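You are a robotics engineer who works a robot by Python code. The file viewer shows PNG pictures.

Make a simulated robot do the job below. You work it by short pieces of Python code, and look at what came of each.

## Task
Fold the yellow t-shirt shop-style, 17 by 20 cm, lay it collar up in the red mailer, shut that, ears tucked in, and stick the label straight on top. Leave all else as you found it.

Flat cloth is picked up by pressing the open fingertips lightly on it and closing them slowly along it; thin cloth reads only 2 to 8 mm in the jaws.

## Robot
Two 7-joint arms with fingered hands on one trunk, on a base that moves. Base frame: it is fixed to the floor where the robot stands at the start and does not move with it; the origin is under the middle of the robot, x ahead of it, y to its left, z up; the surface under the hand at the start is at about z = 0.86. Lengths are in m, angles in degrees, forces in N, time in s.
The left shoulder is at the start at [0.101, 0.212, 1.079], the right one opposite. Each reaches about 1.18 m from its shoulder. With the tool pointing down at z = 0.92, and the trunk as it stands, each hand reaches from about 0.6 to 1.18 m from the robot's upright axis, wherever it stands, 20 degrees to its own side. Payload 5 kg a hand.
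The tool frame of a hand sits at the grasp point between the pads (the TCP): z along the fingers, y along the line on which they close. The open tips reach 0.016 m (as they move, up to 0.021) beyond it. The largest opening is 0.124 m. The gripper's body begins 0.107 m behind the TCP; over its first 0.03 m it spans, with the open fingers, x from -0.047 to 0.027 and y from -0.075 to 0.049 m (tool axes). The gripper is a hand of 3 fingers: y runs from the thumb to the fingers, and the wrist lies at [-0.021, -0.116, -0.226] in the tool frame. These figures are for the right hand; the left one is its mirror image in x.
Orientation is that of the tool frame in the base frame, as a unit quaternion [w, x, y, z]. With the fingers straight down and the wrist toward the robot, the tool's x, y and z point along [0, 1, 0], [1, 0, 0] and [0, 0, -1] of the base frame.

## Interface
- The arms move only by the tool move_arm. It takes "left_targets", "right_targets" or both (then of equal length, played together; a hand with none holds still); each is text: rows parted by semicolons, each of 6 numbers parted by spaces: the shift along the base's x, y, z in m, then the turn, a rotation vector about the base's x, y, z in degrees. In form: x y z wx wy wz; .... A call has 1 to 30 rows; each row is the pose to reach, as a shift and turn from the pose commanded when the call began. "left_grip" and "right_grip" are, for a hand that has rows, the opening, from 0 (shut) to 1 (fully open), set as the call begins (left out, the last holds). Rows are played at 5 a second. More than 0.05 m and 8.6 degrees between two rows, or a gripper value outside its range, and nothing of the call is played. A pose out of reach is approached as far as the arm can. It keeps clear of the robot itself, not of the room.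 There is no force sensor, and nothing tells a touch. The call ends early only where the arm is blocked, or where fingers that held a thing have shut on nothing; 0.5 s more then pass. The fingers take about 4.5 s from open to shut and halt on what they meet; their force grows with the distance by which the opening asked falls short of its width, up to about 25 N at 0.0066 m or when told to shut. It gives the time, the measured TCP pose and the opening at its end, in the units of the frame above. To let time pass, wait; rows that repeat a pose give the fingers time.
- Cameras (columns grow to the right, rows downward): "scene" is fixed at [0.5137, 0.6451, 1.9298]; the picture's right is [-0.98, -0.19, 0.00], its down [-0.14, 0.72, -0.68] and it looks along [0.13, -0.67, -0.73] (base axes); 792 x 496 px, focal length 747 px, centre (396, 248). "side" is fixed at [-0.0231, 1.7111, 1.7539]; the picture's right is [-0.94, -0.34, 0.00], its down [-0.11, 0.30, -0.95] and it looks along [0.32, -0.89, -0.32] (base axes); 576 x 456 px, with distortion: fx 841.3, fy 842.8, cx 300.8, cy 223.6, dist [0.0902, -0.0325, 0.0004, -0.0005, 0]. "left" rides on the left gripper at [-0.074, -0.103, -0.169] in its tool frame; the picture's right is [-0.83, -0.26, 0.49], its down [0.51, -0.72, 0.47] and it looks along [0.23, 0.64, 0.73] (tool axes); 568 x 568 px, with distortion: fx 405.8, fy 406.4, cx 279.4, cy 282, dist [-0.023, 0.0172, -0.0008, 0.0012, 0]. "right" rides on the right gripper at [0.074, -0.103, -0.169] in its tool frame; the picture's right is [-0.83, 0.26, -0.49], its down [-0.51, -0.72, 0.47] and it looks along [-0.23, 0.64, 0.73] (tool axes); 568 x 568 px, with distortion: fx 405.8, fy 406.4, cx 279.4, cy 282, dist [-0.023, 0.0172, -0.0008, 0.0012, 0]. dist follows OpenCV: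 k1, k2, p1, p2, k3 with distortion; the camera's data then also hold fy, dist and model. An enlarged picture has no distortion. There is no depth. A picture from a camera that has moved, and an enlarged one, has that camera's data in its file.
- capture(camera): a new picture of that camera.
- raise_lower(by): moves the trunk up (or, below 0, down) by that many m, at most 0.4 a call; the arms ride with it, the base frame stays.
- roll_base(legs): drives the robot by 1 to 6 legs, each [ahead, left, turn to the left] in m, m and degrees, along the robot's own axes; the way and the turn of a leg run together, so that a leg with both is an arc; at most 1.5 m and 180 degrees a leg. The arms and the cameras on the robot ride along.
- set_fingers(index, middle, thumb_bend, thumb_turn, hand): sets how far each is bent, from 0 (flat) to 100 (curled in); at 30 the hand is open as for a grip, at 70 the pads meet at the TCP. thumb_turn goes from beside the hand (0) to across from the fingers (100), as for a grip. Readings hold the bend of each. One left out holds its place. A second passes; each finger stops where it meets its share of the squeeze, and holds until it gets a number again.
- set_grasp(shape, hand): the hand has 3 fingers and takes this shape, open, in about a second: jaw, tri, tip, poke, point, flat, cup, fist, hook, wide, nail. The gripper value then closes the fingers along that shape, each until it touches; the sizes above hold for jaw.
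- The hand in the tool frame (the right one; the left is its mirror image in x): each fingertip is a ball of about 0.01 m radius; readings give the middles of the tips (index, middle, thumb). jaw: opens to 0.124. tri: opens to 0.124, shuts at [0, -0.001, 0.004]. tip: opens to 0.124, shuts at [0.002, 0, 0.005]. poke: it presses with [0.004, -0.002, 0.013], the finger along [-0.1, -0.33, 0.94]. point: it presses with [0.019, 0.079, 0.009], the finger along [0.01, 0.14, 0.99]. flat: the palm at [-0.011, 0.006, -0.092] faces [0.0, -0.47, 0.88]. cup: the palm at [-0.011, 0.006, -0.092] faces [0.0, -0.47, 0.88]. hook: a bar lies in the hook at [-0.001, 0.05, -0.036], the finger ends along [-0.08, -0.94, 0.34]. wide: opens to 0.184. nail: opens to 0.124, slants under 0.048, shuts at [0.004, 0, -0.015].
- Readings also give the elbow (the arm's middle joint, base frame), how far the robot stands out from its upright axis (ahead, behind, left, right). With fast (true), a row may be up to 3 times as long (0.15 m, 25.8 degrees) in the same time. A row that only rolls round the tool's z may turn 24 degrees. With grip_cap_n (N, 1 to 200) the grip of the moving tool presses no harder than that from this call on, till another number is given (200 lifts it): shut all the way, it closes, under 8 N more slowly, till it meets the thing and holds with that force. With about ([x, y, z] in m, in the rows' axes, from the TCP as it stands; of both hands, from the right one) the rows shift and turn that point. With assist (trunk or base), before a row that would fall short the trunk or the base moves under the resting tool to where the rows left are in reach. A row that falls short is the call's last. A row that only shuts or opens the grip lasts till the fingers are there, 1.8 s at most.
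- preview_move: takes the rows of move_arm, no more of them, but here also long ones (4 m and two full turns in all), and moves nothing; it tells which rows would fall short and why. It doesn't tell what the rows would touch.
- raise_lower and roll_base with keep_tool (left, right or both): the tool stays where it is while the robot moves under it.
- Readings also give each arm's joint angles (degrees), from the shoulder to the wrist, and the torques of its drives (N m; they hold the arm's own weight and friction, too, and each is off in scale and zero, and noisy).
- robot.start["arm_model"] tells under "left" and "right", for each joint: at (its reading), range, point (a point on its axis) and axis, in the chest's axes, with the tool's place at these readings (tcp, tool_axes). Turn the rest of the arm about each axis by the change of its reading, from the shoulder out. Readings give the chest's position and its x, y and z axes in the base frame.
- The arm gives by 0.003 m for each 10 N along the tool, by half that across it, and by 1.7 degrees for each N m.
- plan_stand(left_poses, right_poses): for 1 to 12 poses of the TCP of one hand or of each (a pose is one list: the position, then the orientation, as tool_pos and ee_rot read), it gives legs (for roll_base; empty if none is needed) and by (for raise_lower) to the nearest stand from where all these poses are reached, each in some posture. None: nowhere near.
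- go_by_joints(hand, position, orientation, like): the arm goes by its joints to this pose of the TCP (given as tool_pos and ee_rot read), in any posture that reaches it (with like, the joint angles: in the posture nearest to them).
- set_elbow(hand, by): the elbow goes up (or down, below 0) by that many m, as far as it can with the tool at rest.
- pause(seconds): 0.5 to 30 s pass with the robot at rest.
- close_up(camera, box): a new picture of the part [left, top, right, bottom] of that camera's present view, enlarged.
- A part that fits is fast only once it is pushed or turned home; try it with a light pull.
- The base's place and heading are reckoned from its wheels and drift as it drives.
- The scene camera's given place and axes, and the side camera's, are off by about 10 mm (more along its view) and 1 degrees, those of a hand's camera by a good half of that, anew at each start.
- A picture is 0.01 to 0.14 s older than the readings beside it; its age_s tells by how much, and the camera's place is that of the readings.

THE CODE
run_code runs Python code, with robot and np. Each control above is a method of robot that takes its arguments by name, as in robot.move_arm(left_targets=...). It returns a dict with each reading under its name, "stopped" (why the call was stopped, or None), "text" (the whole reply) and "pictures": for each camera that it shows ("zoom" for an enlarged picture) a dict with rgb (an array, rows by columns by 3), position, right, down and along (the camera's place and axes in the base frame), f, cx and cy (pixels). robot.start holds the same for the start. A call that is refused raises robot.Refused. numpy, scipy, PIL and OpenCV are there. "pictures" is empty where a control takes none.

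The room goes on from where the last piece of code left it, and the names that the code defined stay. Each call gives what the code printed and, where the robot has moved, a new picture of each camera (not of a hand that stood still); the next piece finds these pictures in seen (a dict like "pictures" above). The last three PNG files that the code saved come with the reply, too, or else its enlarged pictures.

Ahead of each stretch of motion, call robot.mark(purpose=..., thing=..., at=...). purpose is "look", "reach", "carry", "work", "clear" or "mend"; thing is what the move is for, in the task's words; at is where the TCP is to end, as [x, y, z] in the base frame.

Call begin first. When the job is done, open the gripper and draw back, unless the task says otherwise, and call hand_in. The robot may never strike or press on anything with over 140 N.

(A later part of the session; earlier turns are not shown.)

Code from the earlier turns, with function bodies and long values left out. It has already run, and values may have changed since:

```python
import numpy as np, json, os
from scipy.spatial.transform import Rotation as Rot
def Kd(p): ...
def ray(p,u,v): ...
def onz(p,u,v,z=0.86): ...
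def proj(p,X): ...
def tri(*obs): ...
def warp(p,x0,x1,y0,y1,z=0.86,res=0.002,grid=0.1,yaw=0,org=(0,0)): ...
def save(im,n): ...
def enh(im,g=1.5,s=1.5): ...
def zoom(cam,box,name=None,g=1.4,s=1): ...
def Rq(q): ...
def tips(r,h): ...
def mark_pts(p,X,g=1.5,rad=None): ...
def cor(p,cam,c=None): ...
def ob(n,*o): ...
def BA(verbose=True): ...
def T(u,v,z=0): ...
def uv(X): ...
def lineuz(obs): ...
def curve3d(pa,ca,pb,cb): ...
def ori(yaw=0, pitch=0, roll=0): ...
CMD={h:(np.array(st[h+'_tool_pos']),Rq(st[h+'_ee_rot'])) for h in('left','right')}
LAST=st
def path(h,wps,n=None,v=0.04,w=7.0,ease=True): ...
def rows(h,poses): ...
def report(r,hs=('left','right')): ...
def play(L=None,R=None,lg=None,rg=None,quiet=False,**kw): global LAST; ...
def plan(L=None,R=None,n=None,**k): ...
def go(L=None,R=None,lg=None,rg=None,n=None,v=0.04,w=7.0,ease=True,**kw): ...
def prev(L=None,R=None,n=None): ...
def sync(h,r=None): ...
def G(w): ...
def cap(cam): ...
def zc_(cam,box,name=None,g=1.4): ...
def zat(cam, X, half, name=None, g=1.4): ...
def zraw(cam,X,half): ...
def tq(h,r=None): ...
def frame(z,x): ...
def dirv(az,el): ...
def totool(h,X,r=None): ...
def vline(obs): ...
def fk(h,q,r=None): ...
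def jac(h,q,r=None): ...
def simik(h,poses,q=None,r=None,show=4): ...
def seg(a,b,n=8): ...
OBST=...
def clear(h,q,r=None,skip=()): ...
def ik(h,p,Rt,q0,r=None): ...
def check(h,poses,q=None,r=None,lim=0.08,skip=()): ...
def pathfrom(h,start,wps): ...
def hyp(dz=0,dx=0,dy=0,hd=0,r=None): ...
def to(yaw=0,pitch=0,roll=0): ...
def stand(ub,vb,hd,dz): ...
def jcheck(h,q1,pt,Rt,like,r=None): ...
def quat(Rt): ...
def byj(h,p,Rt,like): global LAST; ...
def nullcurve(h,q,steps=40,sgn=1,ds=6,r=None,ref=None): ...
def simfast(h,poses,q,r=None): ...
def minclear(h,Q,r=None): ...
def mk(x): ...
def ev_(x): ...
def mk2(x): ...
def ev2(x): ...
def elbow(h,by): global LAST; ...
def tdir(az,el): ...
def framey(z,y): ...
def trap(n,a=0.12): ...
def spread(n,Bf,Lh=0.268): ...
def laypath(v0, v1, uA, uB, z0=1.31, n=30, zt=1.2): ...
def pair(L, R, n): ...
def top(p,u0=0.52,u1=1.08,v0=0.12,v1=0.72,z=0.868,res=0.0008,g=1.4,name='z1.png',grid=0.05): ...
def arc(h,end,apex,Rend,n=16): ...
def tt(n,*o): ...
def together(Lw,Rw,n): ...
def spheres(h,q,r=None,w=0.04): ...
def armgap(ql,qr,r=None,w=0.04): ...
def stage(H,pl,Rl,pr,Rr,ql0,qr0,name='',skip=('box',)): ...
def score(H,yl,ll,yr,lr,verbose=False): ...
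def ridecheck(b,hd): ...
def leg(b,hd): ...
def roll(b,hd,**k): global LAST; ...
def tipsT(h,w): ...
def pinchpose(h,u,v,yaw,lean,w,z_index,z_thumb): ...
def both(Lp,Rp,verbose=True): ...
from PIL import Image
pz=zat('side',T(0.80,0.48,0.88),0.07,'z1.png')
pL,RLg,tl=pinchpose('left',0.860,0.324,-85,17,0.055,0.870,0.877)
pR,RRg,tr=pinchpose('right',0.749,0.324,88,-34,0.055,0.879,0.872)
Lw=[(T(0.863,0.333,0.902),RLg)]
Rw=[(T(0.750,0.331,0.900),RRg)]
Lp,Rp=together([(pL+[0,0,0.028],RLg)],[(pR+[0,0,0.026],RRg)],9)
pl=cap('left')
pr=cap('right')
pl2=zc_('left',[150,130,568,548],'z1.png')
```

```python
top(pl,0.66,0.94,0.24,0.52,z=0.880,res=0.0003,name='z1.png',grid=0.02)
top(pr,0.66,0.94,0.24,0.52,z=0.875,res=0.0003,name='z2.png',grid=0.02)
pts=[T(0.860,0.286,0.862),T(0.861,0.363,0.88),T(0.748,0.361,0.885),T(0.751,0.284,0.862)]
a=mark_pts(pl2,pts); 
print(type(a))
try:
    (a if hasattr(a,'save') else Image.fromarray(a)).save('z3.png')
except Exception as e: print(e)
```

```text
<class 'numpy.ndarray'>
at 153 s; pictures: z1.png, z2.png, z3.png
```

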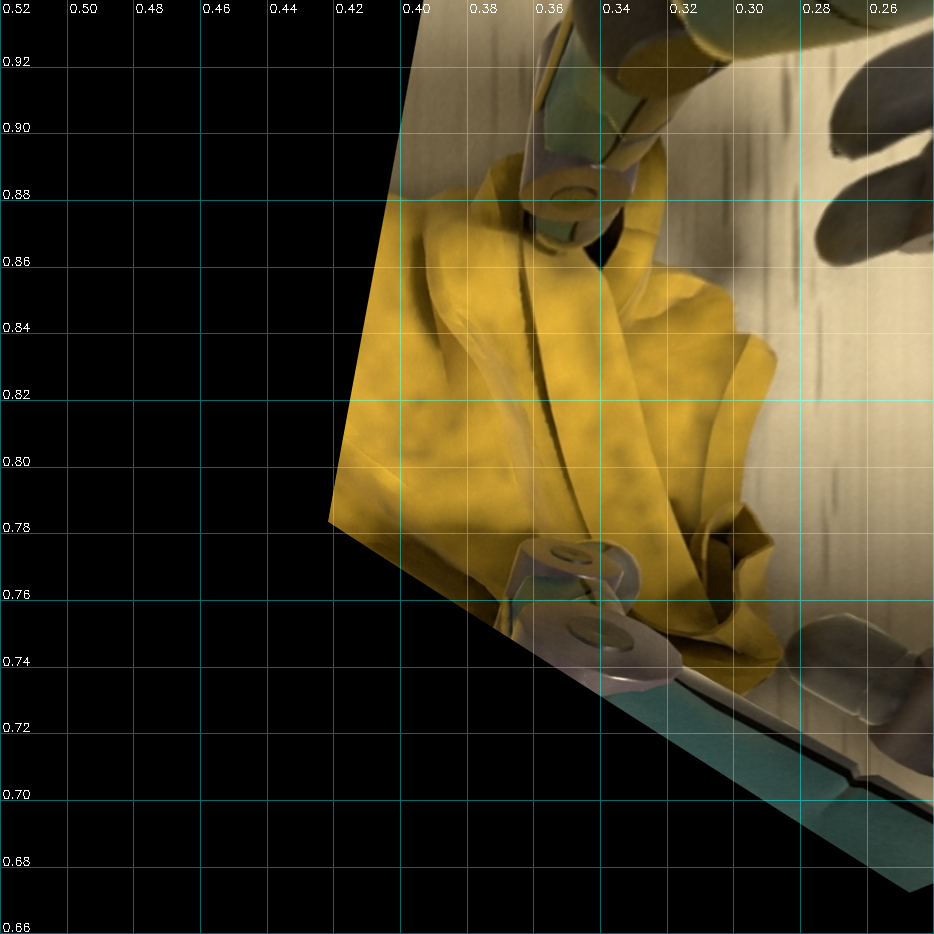

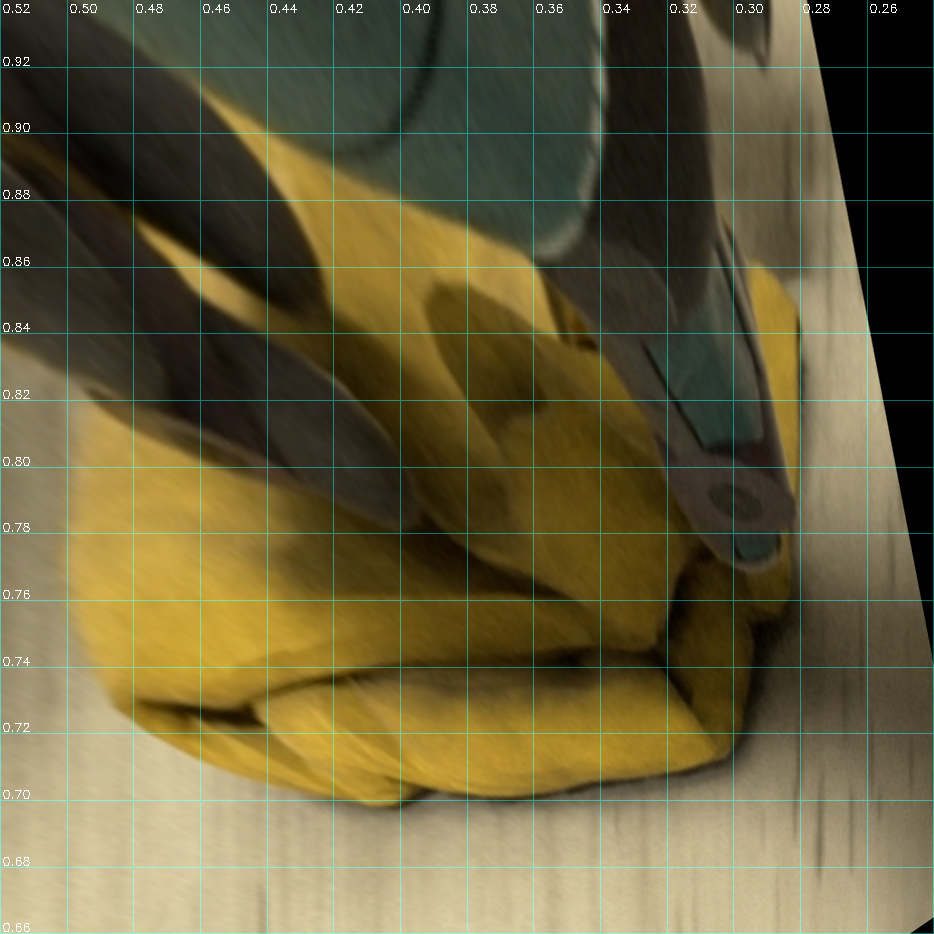

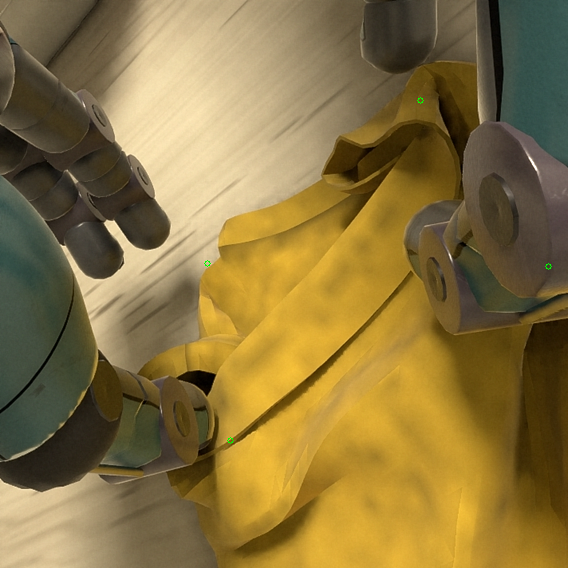

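```python
pL,RLg,tl=pinchpose('left',0.857,0.324,-85,17,0.055,0.871,0.878)
pR,RRg,tr=pinchpose('right',0.752,0.324,80,-34,0.055,0.880,0.873)
print(np.round(uv(pL),4),tl,np.round(uv(pR),4),tr)
Lp,Rp=together([(pL,RLg)],[(pR,RRg)],6)
both(Lp,Rp)
for h,(p,R_) in (('left',(pL,RLg)),('right',(pR,RRg))):
    print(h,[np.round(uv(p+R_.apply(t)),3) for t in LAST[h+'_fingertips']])
```

```text
[0.8599 0.3236 0.8795] -2.017349540754604 [0.7532 0.3233 0.8822] 10.359297976639017
left q [109.  30. -59.  85.  89. -75. -55.] err 0.000 margin 38 (J6) {}
right q [ 133.   39. -100.  121.   39.  -49.   29.] err 0.000 margin 23 (J4) {}
gap (0.044, 'cam', 'hand') clear 0.07 every row is in reach
left [array([0.857, 0.287, 0.871]), array([0.879, 0.288, 0.878]), array([0.858, 0.363, 0.877])]
right [array([0.756, 0.361, 0.88 ]), array([0.775, 0.355, 0.893]), array([0.749, 0.285, 0.872])]
at 153 s; pictures: scene, side
```

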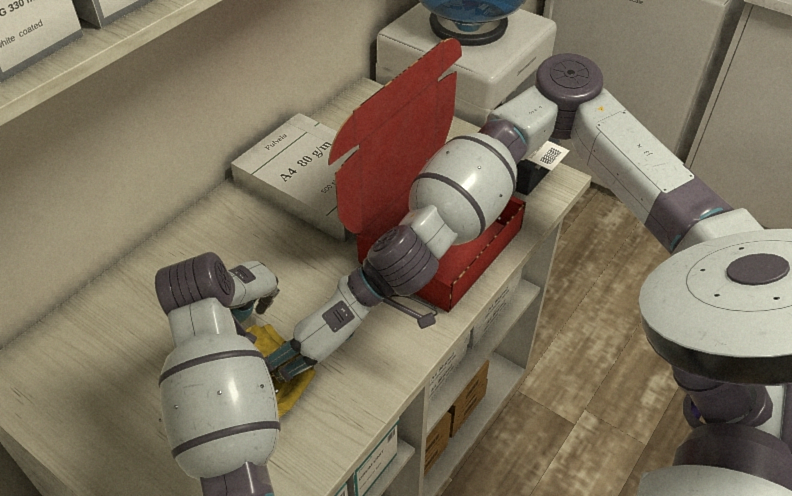

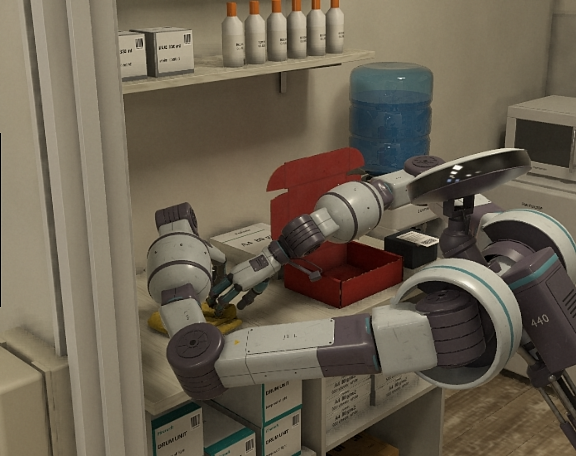

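```python
play(Lp,Rp)
pl=cap('left'); pr=cap('right')
pl2=zc_('left',[150,130,568,548],'z1.png')
pr2=zc_('right',[110,170,508,568],'z2.png')
zat('scene',T(0.80,0.35,0.89),0.15,'z3.png')
for h in ('left','right'):
    print(h, [np.round(uv(t),3) for t in tips(LAST,h)], LAST[h+'_width'], LAST[h+'_bend'])
```

```text
left t=154.8 [ 0.9161 -0.0656  0.8825] err mm [-0.4 -0.2  3. ] deg [-0.1 -0.3 -0.1] w 0.0545 elbow uv [0.44 0.65 0.97] q [109.9, 29.8, -60.0, 84.7, 89.4, -74.6, -54.5]
right t=154.8 [ 0.8182 -0.0208  0.8849] err mm [-1.1  0.2  2.7] deg [ 0.1 -0.1  0.1] w 0.0551 elbow uv [ 0.61 -0.25  1.12] q [133.5, 38.7, -100.4, 120.6, 38.8, -48.7, 28.9]
left [array([0.857, 0.286, 0.874]), array([0.879, 0.288, 0.881]), array([0.858, 0.363, 0.881])] 0.0545 [52.0, 53.0, 52.0, 100.0]
right [array([0.755, 0.361, 0.882]), array([0.774, 0.355, 0.896]), array([0.749, 0.286, 0.876])] 0.0551 [52.0, 52.0, 52.0, 100.0]
at 155 s; pictures: scene, right, left, side, z1.png, z2.png, z3.png
```

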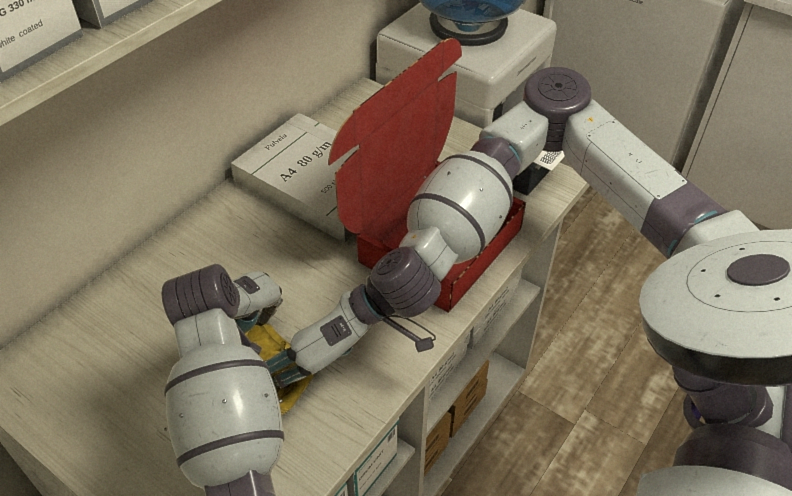

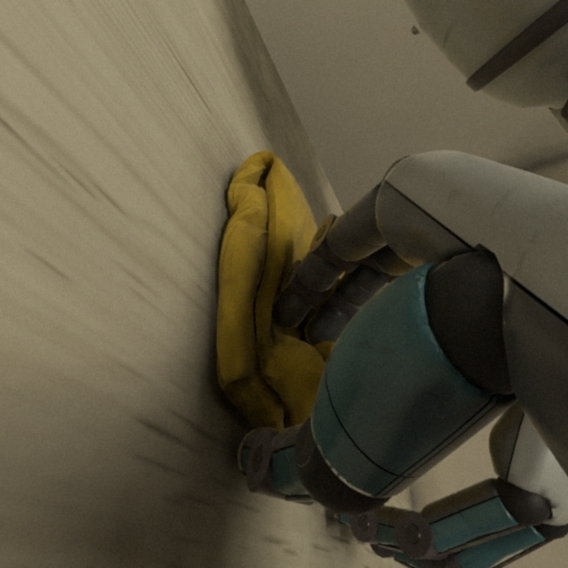

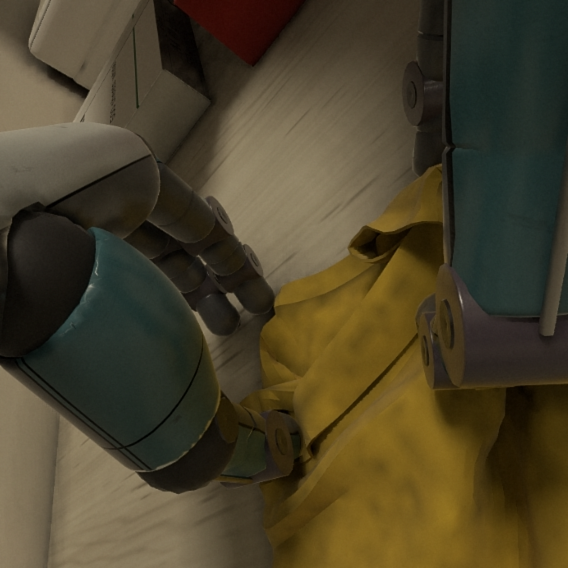

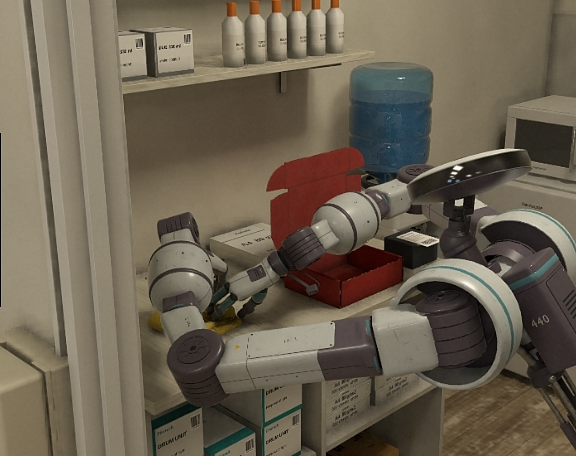

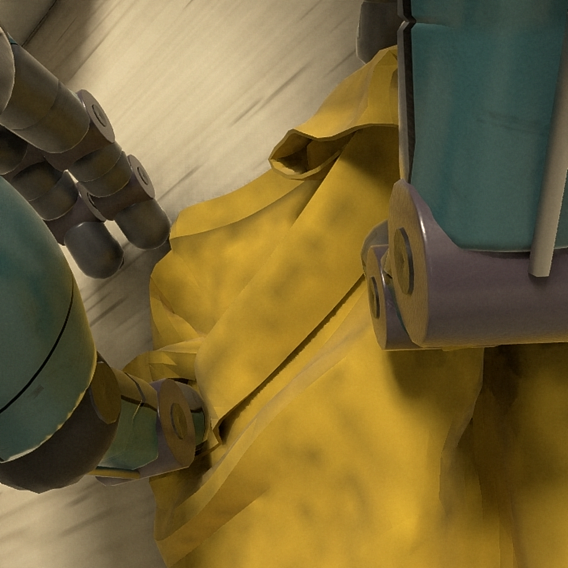

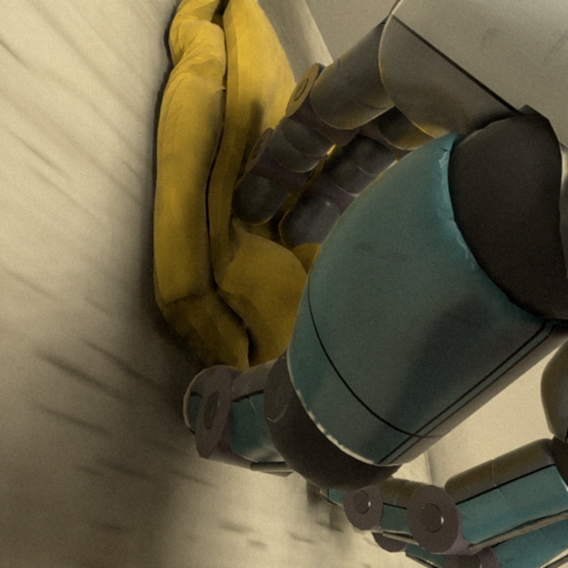

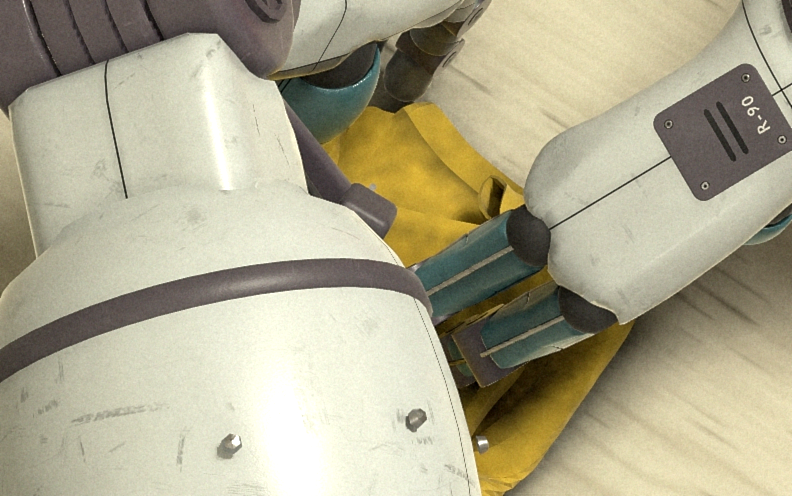

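```python
robot.mark(purpose="carry",thing="yellow t-shirt",at=list(map(float,T(0.668,-0.005,0.90))))
play([(pL,RLg)],[(pR,RRg)],lg=0.0,rg=0.0)
for h in ('left','right'):
    print(h, [np.round(uv(t),3) for t in tips(LAST,h)], LAST[h+'_width'], LAST[h+'_bend'])
pl=cap('left'); pr=cap('right')
pl2=zc_('left',[150,130,568,548],'z1.png')
pr2=zc_('right',[110,170,508,568],'z2.png')
zat('scene',T(0.80,0.35,0.89),0.15,'z3.png')
```

```text
left t=158.0 [ 0.916  -0.0658  0.8811] err mm [-0.5 -0.4  1.6] deg [-0.2 -0.1  0.1] w 0.0 elbow uv [0.44 0.65 0.97] q [109.7, 29.8, -59.9, 84.6, 89.5, -74.5, -54.6]
right t=158.0 [ 0.8196 -0.0208  0.8858] err mm [0.3 0.2 3.6] deg [ 0.3 -0.3  0.1] w 0.0007 elbow uv [ 0.61 -0.25  1.12] q [133.4, 38.8, -100.3, 120.6, 38.5, -48.6, 29.1]
left [array([0.853, 0.322, 0.875]), array([0.875, 0.323, 0.883]), array([0.863, 0.331, 0.879])] 0.0 [71.0, 72.0, 71.0, 100.0]
right [array([0.751, 0.339, 0.88 ]), array([0.771, 0.323, 0.891]), array([0.752, 0.314, 0.879])] 0.0007 [68.0, 71.0, 69.0, 100.0]
at 158 s; pictures: scene, right, left, side, z1.png, z2.png, z3.png
```

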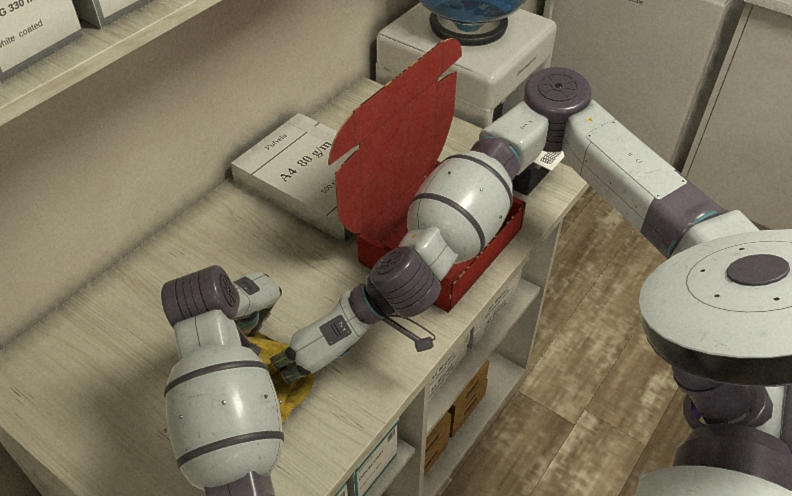

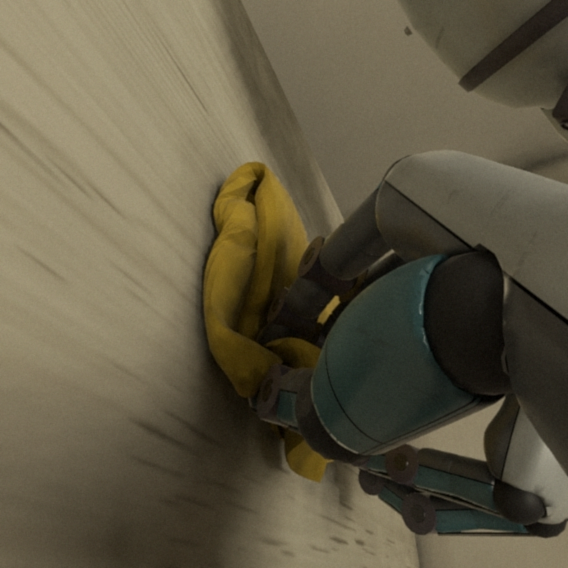

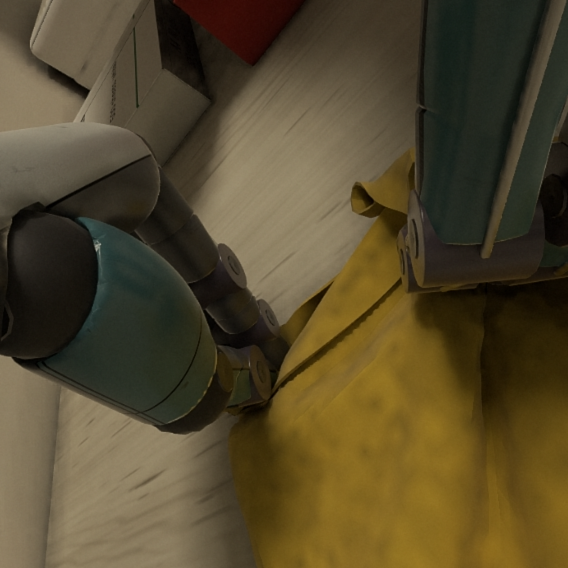

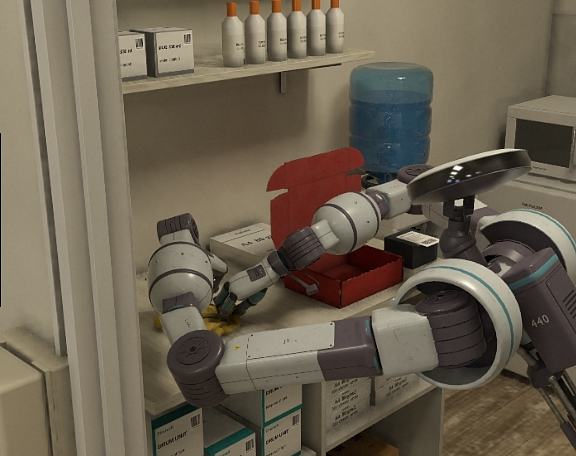

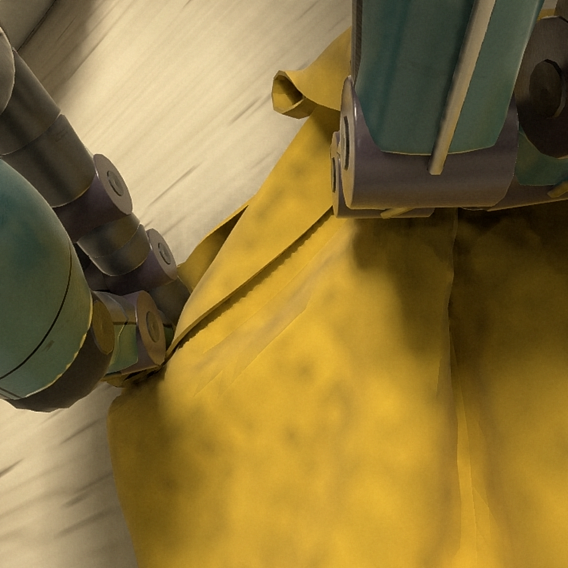

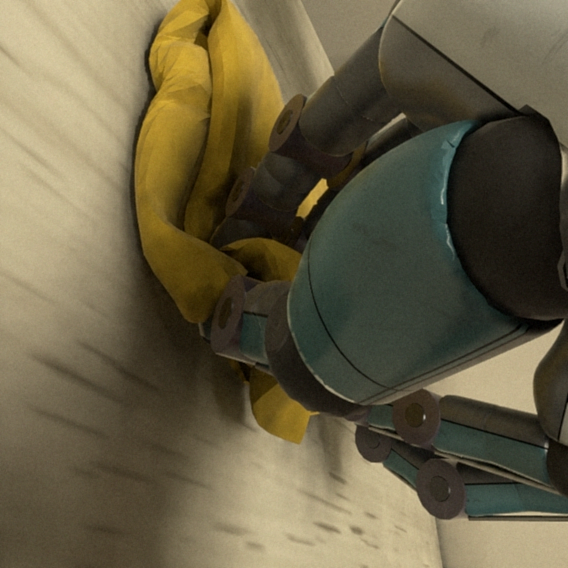

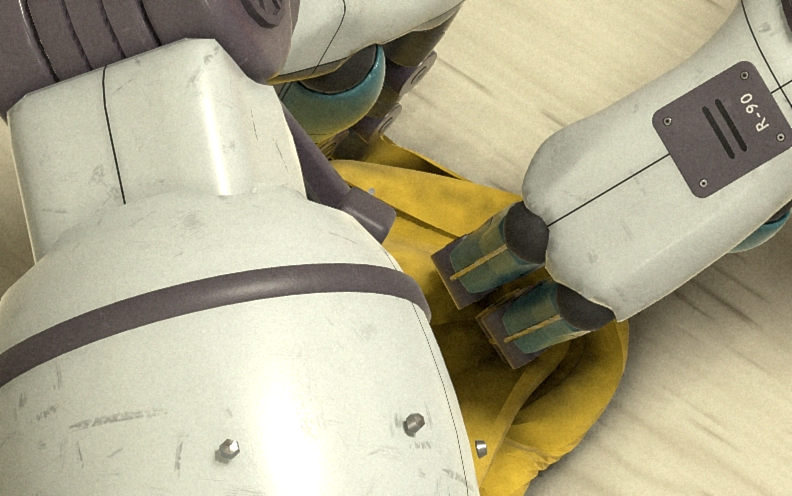

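```python
Lp,Rp=together([(pL+T(0,0.006,0.035)-T(0,0,0),RLg)],[(pR+T(0,0.006,0.035)-T(0,0,0),RRg)],5)
play(Lp,Rp)
for h in ('left','right'):
    print(h, [np.round(uv(t),3) for t in tips(LAST,h)], LAST[h+'_width'], LAST[h+'_bend'])
pl=cap('left'); pr=cap('right')
pl2=zc_('left',[150,130,568,548],'z1.png')
pr2=zc_('right',[110,170,508,568],'z2.png')
zat('scene',T(0.80,0.35,0.89),0.15,'z3.png')
```

```text
left t=159.7 [ 0.9182 -0.0598  0.9151] err mm [-0.8  0.1  0.6] deg [-0.2 -0.1  0.1] w 0.0 elbow uv [0.45 0.65 0.99] q [111.8, 29.7, -58.6, 84.2, 90.7, -77.0, -54.0]
right t=159.7 [ 0.8208 -0.0152  0.9174] err mm [-1.   0.4  0.2] deg [0.2 0.  0.1] w 0.0003 elbow uv [ 0.61 -0.24  1.14] q [136.0, 38.1, -98.9, 120.2, 43.4, -49.6, 27.2]
left [array([0.852, 0.328, 0.908]), array([0.875, 0.329, 0.916]), array([0.862, 0.337, 0.913])] 0.0 [71.0, 72.0, 71.0, 100.0]
right [array([0.749, 0.346, 0.911]), array([0.768, 0.331, 0.921]), array([0.75 , 0.32 , 0.911])] 0.0003 [68.0, 71.0, 70.0, 100.0]
at 160 s; pictures: scene, right, left, side, z1.png, z2.png, z3.png
```

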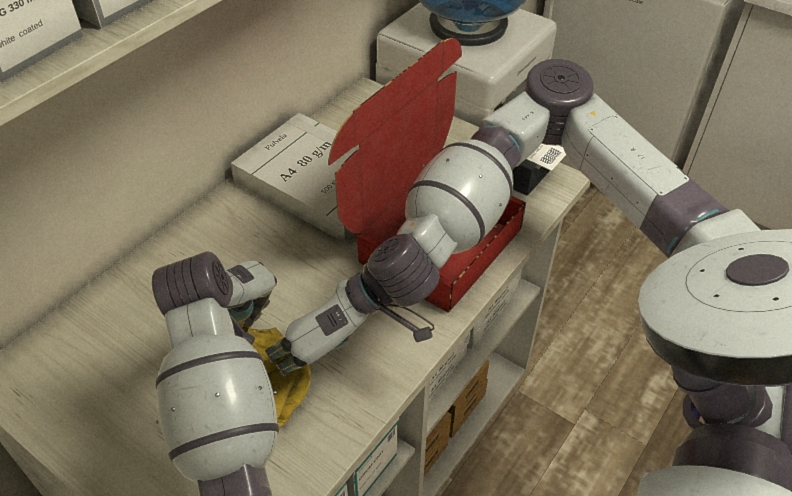

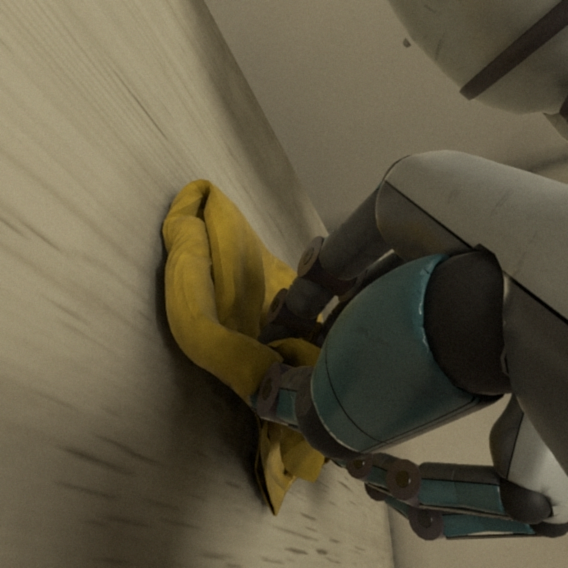

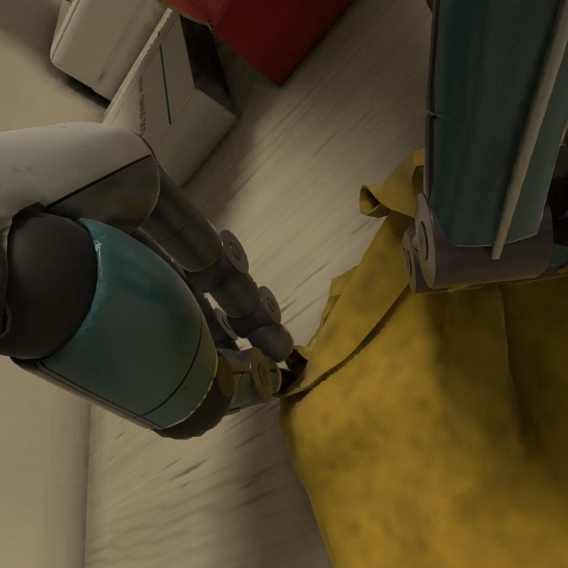

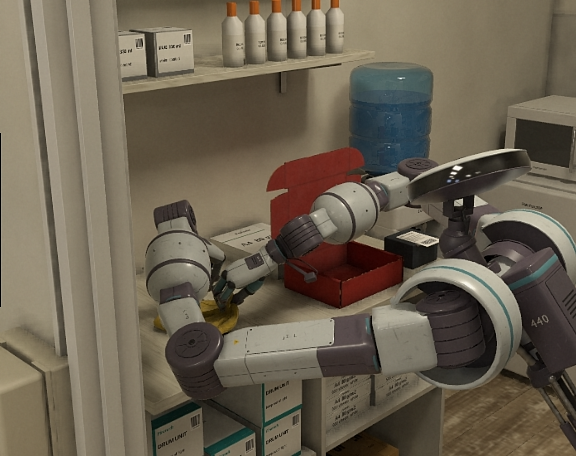

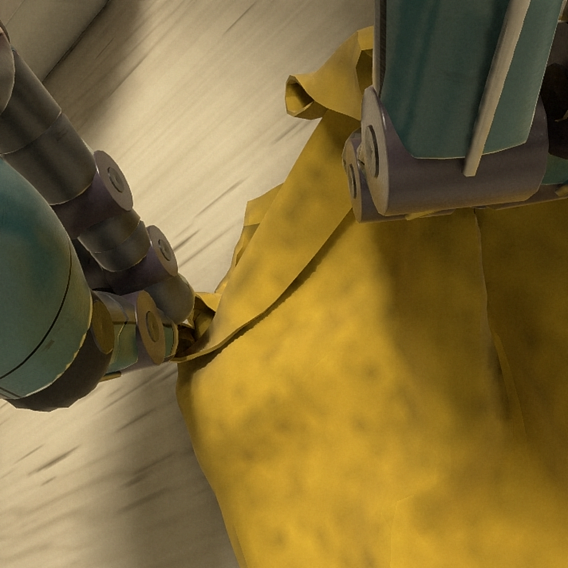

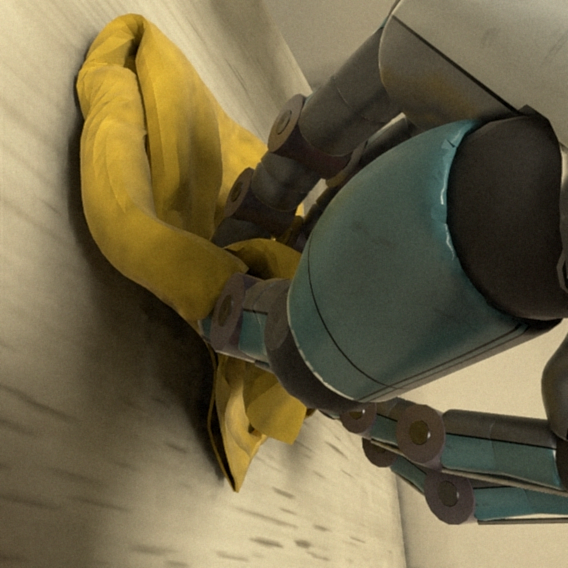

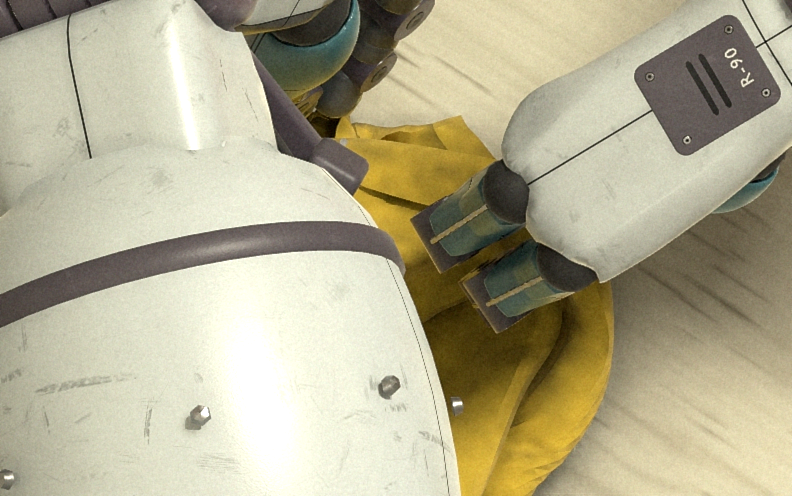

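```python
pl2=zc_('left',[215,300,355,440],'z1.png',g=1.7)
ps2=zat('scene',T(0.845,0.33,0.89),0.06,'z2.png',g=1.6)
pr2=zc_('right',[230,380,400,550],'z3.png',g=1.6)
```

```text
at 163 s; pictures: z1.png, z2.png, z3.png
```

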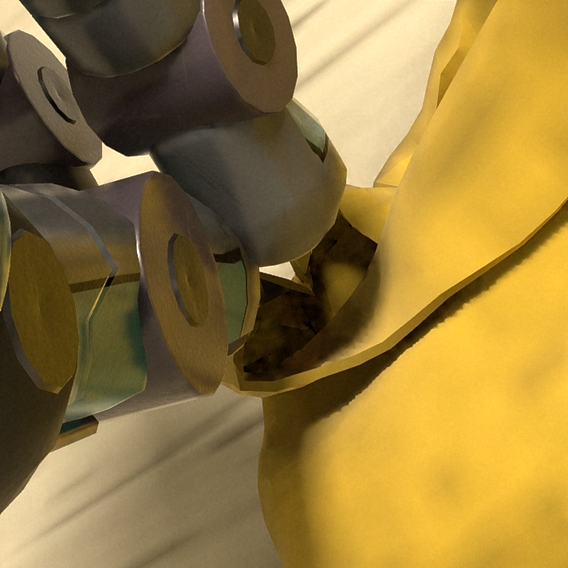

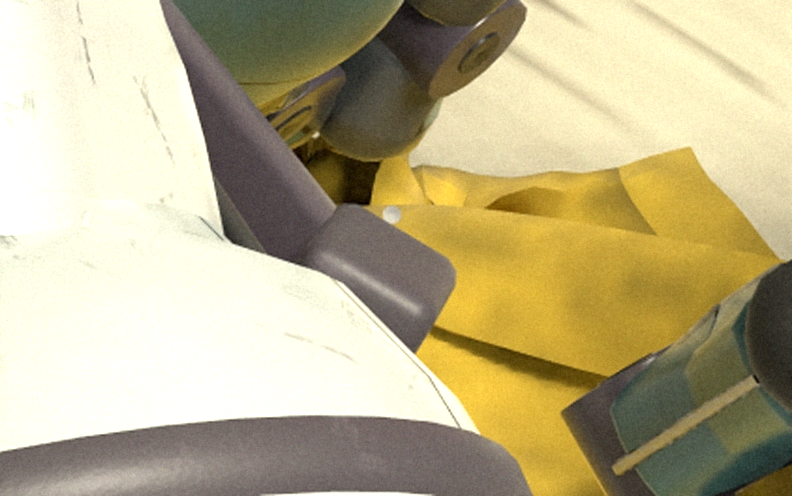

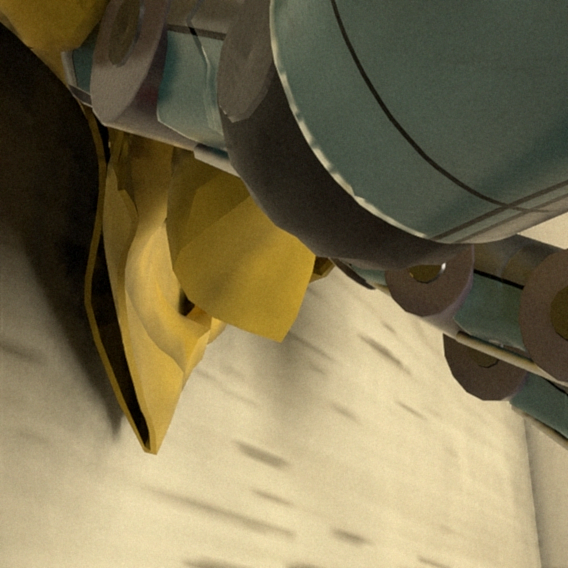

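```python
tt('collar far tip',(ps2,692,148),(pr2,152,452),(pl,331,281))
tt('collar seam',(ps2,618,168),(pl,331,295))
tt('shoulder notch',(ps2,412,166),(pl2,375,187))
for (x,y) in [(245,385),(265,400),(258,480),(280,565),(375,187),(345,186),(380,245),(560,205)]:
    print((x,y),[np.round(uv(onz(pl2,x,y,z)),3) for z in (0.87,0.88,0.89)])
top(pl,0.72,0.94,0.26,0.48,z=0.882,res=0.00025,name='z1.png',grid=0.02)
top(cap('scene'),0.66,0.94,0.24,0.52,z=0.880,res=0.0004,name='z2.png',grid=0.02)
zat('side',T(0.80,0.39,0.89),0.15,'z3.png')
print(uv(pl['position']))
```

```text
collar far tip [0.8287 0.2812 0.8762] [0.003, 0.0029, 0.0042]
collar seam [0.8177 0.3065 0.9019] [0.0042, 0.0042]
shoulder notch [0.8676 0.3034 0.8632] [0.0047, 0.0047]
(245, 385) [array([0.891, 0.322, 0.87 ]), array([0.882, 0.327, 0.88 ]), array([0.873, 0.332, 0.89 ])]
(265, 400) [array([0.888, 0.325, 0.87 ]), array([0.879, 0.33 , 0.88 ]), array([0.871, 0.335, 0.89 ])]
(258, 480) [array([0.893, 0.335, 0.87 ]), array([0.884, 0.34 , 0.88 ]), array([0.875, 0.344, 0.89 ])]
(280, 565) [array([0.893, 0.348, 0.87 ]), array([0.884, 0.351, 0.88 ]), array([0.875, 0.355, 0.89 ])]
(375, 187) [array([0.858, 0.306, 0.87 ]), array([0.851, 0.312, 0.88 ]), array([0.844, 0.318, 0.89 ])]
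(345, 186) [array([0.863, 0.303, 0.87 ]), array([0.855, 0.309, 0.88 ]), array([0.848, 0.315, 0.89 ])]
(380, 245) [array([0.86 , 0.315, 0.87 ]), array([0.853, 0.32 , 0.88 ]), array([0.846, 0.325, 0.89 ])]
(560, 205) [array([0.83 , 0.324, 0.87 ]), array([0.825, 0.329, 0.88 ]), array([0.819, 0.334, 0.89 ])]
[0.7321 0.4112 1.048 ]
at 163 s; pictures: z1.png, z2.png, z3.png
```

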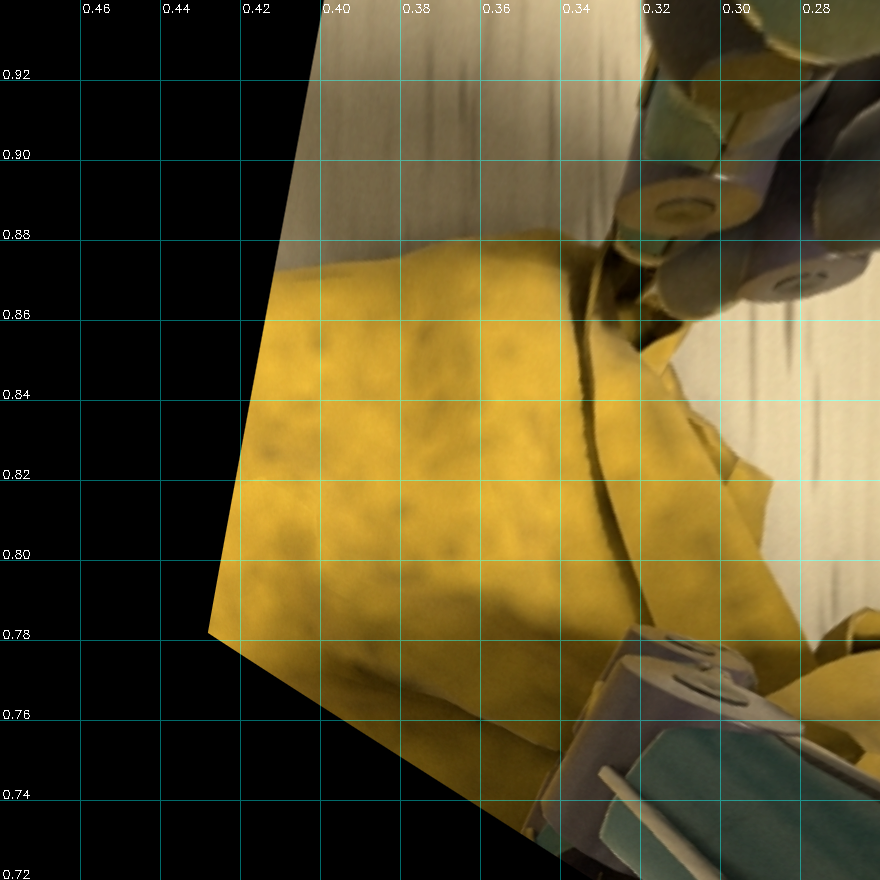

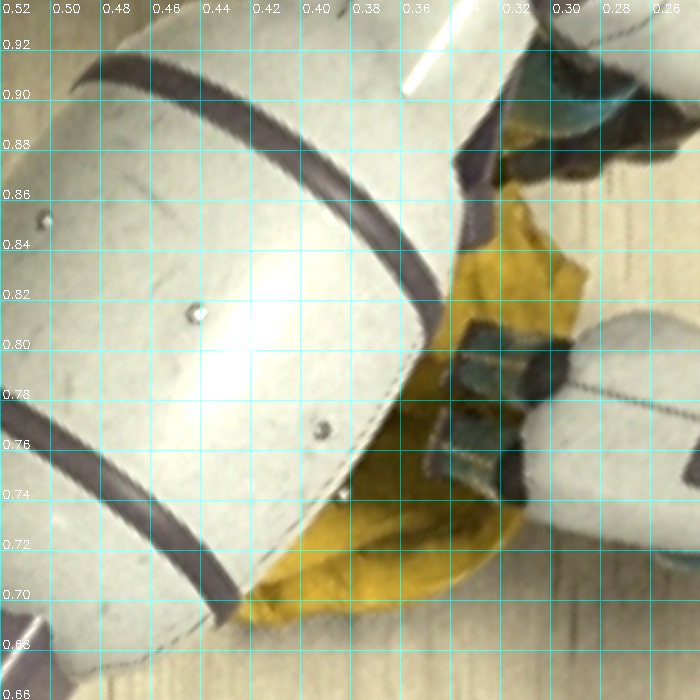

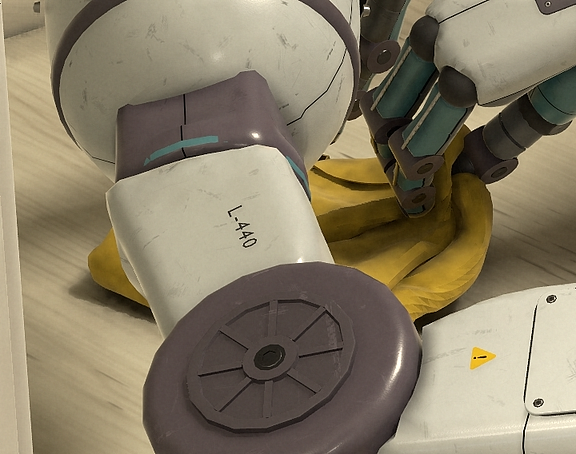

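```python
def lp(w,dz,zi=0.869): return pinchpose('left',0.847,0.333,-88,3,w,zi,zi+dz)
p0,R0,t0=lp(0.065,0.0115)
seq=[]
for i in range(1,14):
    w=max(0.065-0.0055*i,0.004)
    dz=np.interp(w,[0.004,0.065],[0.008,0.0115])
    p,R_,t=lp(w,dz); seq.append((p,R_)); print(round(w,3),np.round(uv(p),4),round(t,1))
print(np.round(uv(p0),4),t0)
print([np.round(uv(p0+R0.apply(t)),3) for t in [[-0.0085,0.0425,0.005],[0.016,0.0425,0.005],[0,-0.0425,0.003]]])
Rhold=CMD['right']
Lp,_=together([(p0+[0,0,0.033],R0)],[Rhold],11)
both(Lp+[(p0,R0)]+seq,[Rhold]*(len(Lp)+1+len(seq)))
```

```text
0.06 [0.8445 0.3292 0.8783] -4.9
0.054 [0.8445 0.3293 0.8782] -4.4
0.049 [0.8445 0.3293 0.8781] -3.7
0.043 [0.8445 0.3293 0.8779] -3.0
0.038 [0.8445 0.3294 0.8778] -2.2
0.032 [0.8445 0.3295 0.8777] -1.2
0.027 [0.8445 0.3295 0.8776] -0.1
0.021 [0.8445 0.3296 0.8776] 1.2
0.016 [0.8445 0.3298 0.8775] 2.9
0.01 [0.8445 0.3299 0.8774] 4.9
0.005 [0.8445 0.3301 0.8774] 7.5
0.004 [0.8444 0.3301 0.8774] 7.8
0.004 [0.8444 0.3301 0.8774] 7.8
[0.8511 0.3322 0.8789] -6.200153789173782
[array([0.844, 0.29 , 0.869]), array([0.869, 0.291, 0.87 ]), array([0.85 , 0.375, 0.881])]
left q [ 140.   12. -112.   60.  124. -105. -172.] err 0.000 margin 0 (J7) {}
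right q [136.  38. -99. 120.  43. -50.  27.] err 0.000 margin 23 (J4) {}
gap (-0.011, 'finger', 'tip') clear 0.102 every row is in reach
at 163 s; pictures: scene, side
```

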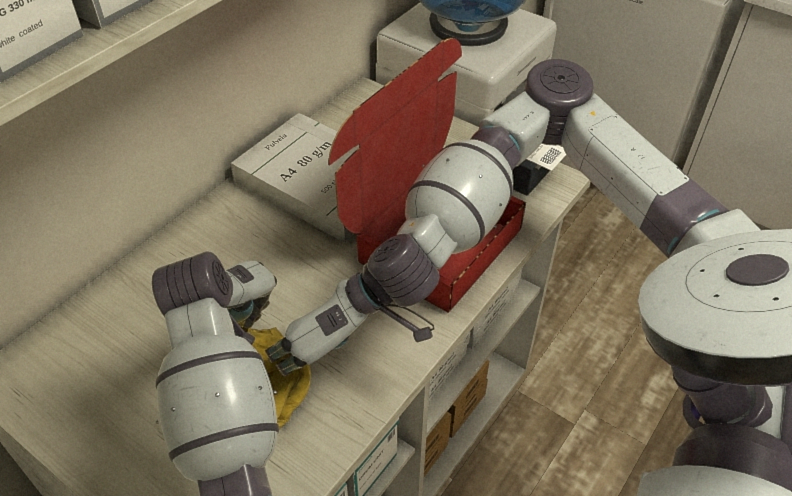

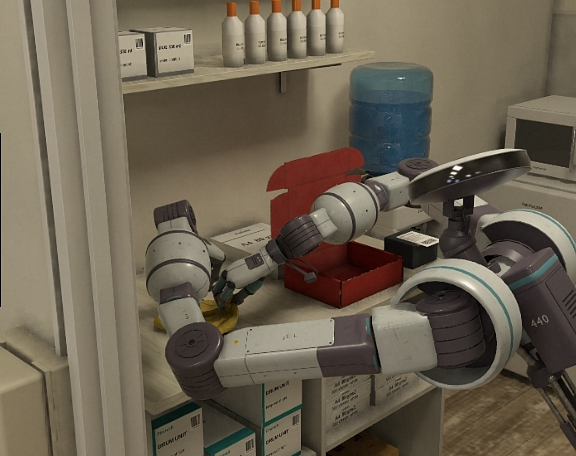

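```python
import types,dis
fs={k:v for k,v in globals().items() if isinstance(v,types.FunctionType) and v.__globals__ is globals()}
def gl(code):
    s=set(i.argval for i in dis.get_instructions(code) if i.opname in('LOAD_GLOBAL','LOAD_NAME'))
    for c in code.co_consts:
        if isinstance(c,types.CodeType): s|=gl(c)
    return s
used={}
for k,f in fs.items():
    for n in gl(f.__code__):
        if n in globals() and not isinstance(globals()[n],(types.FunctionType,types.ModuleType)): used.setdefault(n,[]).append(k)
for n,v in used.items(): print(n,v)
print(sorted(fs))
```

```text
robot ['zoom', 'play', 'prev', 'cap', 'byj', 'elbow', 'roll', 'both']
Rot ['Rq', 'cor', 'ori', 'path', 'frame', 'fk', 'hyp', 'framey', 'spread', 'pair', 'arc', 'together', 'leg', 'pinchpose']
CAL ['cor', 'BA']
OBS ['ob', 'BA']
ZK ['BA']
KNOWN ['BA']
ZT ['BA']
ev ['T', 'uv', 'minclear']
eu ['T', 'uv', 'minclear']
ez ['T']
R0 ['ori', 'pinchpose']
CMD ['path', 'rows', 'report', 'play', 'sync', 'pathfrom', 'byj', 'spread', 'pair', 'arc', 'together']
Slerp ['path', 'spread', 'pair', 'arc', 'together']
PchipInterpolator ['path', 'pair', 'together']
LOG ['play']
LAST ['sync', 'tq', 'totool', 'fk', 'simik', 'check', 'hyp', 'ridecheck', 'leg', 'both']
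AM ['fk', 'simik', 'ik', 'check', 'simfast']
OBST ['clear']
YAW ['to', 'stand', 'tdir', 'top', 'pinchpose']
OH ['minclear']
OL ['minclear']
Ro ['mk']
pre ['mk']
q0 ['ev_', 'ev2']
RLf ['spread']
B0 ['spread']
A0 ['spread']
SKIP ['both']
['BA', 'G', 'Kd', 'Rq', 'T', 'arc', 'armgap', 'both', 'byj', 'cap', 'check', 'clear', 'cor', 'curve3d', 'dirv', 'elbow', 'enh', 'ev2', 'ev_', 'fk', 'frame', 'framey', 'go', 'hyp', 'ik', 'jac', 'jcheck', 'laypath', 'leg', 'lineuz', 'lp', 'mark_pts', 'minclear', 'mk', 'mk2', 'nullcurve', 'ob', 'onz', 'ori', 'pair', 'path', 'pathfrom', 'pinchpose', 'plan', 'play', 'prev', 'proj', 'quat', 'ray', 'report', 'ridecheck', 'roll', 'rows', 'save', 'score', 'seg', 'simfast', 'simik', 'spheres', 'spread', 'stage', 'stand', 'sync', 'tdir', 'tips', 'tipsT', 'to', 'together', 'top', 'totool', 'tq', 'trap', 'tri', 'tt', 'uv', 'vline', 'warp', 'zat', 'zc_', 'zoom', 'zraw']
at 163 s; pictures: none, as the robot has not moved
```

```python
R0=Rot.from_matrix(np.array([[0,1,0],[1,0,0],[0,0,-1.]]).T)
a,b,c=pinchpose('left',0.857,0.324,-85,17,0.055,0.871,0.878)
print(np.round(uv(a),4),c,(b*RLg.inv()).magnitude())
pA,RA,tA=lp(0.065,0.0115)
seq=[]
for i in range(1,14):
    w=max(0.065-0.0055*i,0.004)
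    dz=np.interp(w,[0.004,0.065],[0.008,0.0115])
    p,R_,t=lp(w,dz); seq.append((p,R_)); print(round(w,3),np.round(uv(p),4),round(t,1))
print(np.round(uv(pA),4),tA)
Lp,_=together([(pA+[0,0,0.033],RA)],[Rhold],11)
both(Lp+[(pA,RA)]+seq,[Rhold]*(len(Lp)+1+len(seq)))
```

```text
[0.8599 0.3236 0.8795] -2.017349540754604 0.0
0.06 [0.8511 0.3322 0.8787] -6.4
0.054 [0.8511 0.3322 0.8786] -6.6
0.049 [0.8511 0.3321 0.8784] -6.9
0.043 [0.8511 0.3321 0.8782] -7.2
0.038 [0.8511 0.3321 0.8781] -7.6
0.032 [0.8511 0.3321 0.8779] -8.1
0.027 [0.8511 0.332  0.8777] -8.7
0.021 [0.8511 0.332  0.8776] -9.4
0.016 [0.8511 0.3319 0.8774] -10.5
0.01 [0.8511 0.3318 0.8772] -11.8
0.005 [0.8511 0.3316 0.877 ] -13.9
0.004 [0.8511 0.3316 0.877 ] -14.2
0.004 [0.8511 0.3316 0.877 ] -14.2
[0.8511 0.3322 0.8789] -6.200153789173782
left q [116.  23. -66.  73.  91. -90. -53.] err 0.000 margin 24 (J6) {}
right q [136.  38. -99. 120.  43. -50.  27.] err 0.000 margin 23 (J4) {}
gap (0.045, 'cam', 'hand') clear 0.102 every row is in reach
at 163 s; pictures: scene, side
```

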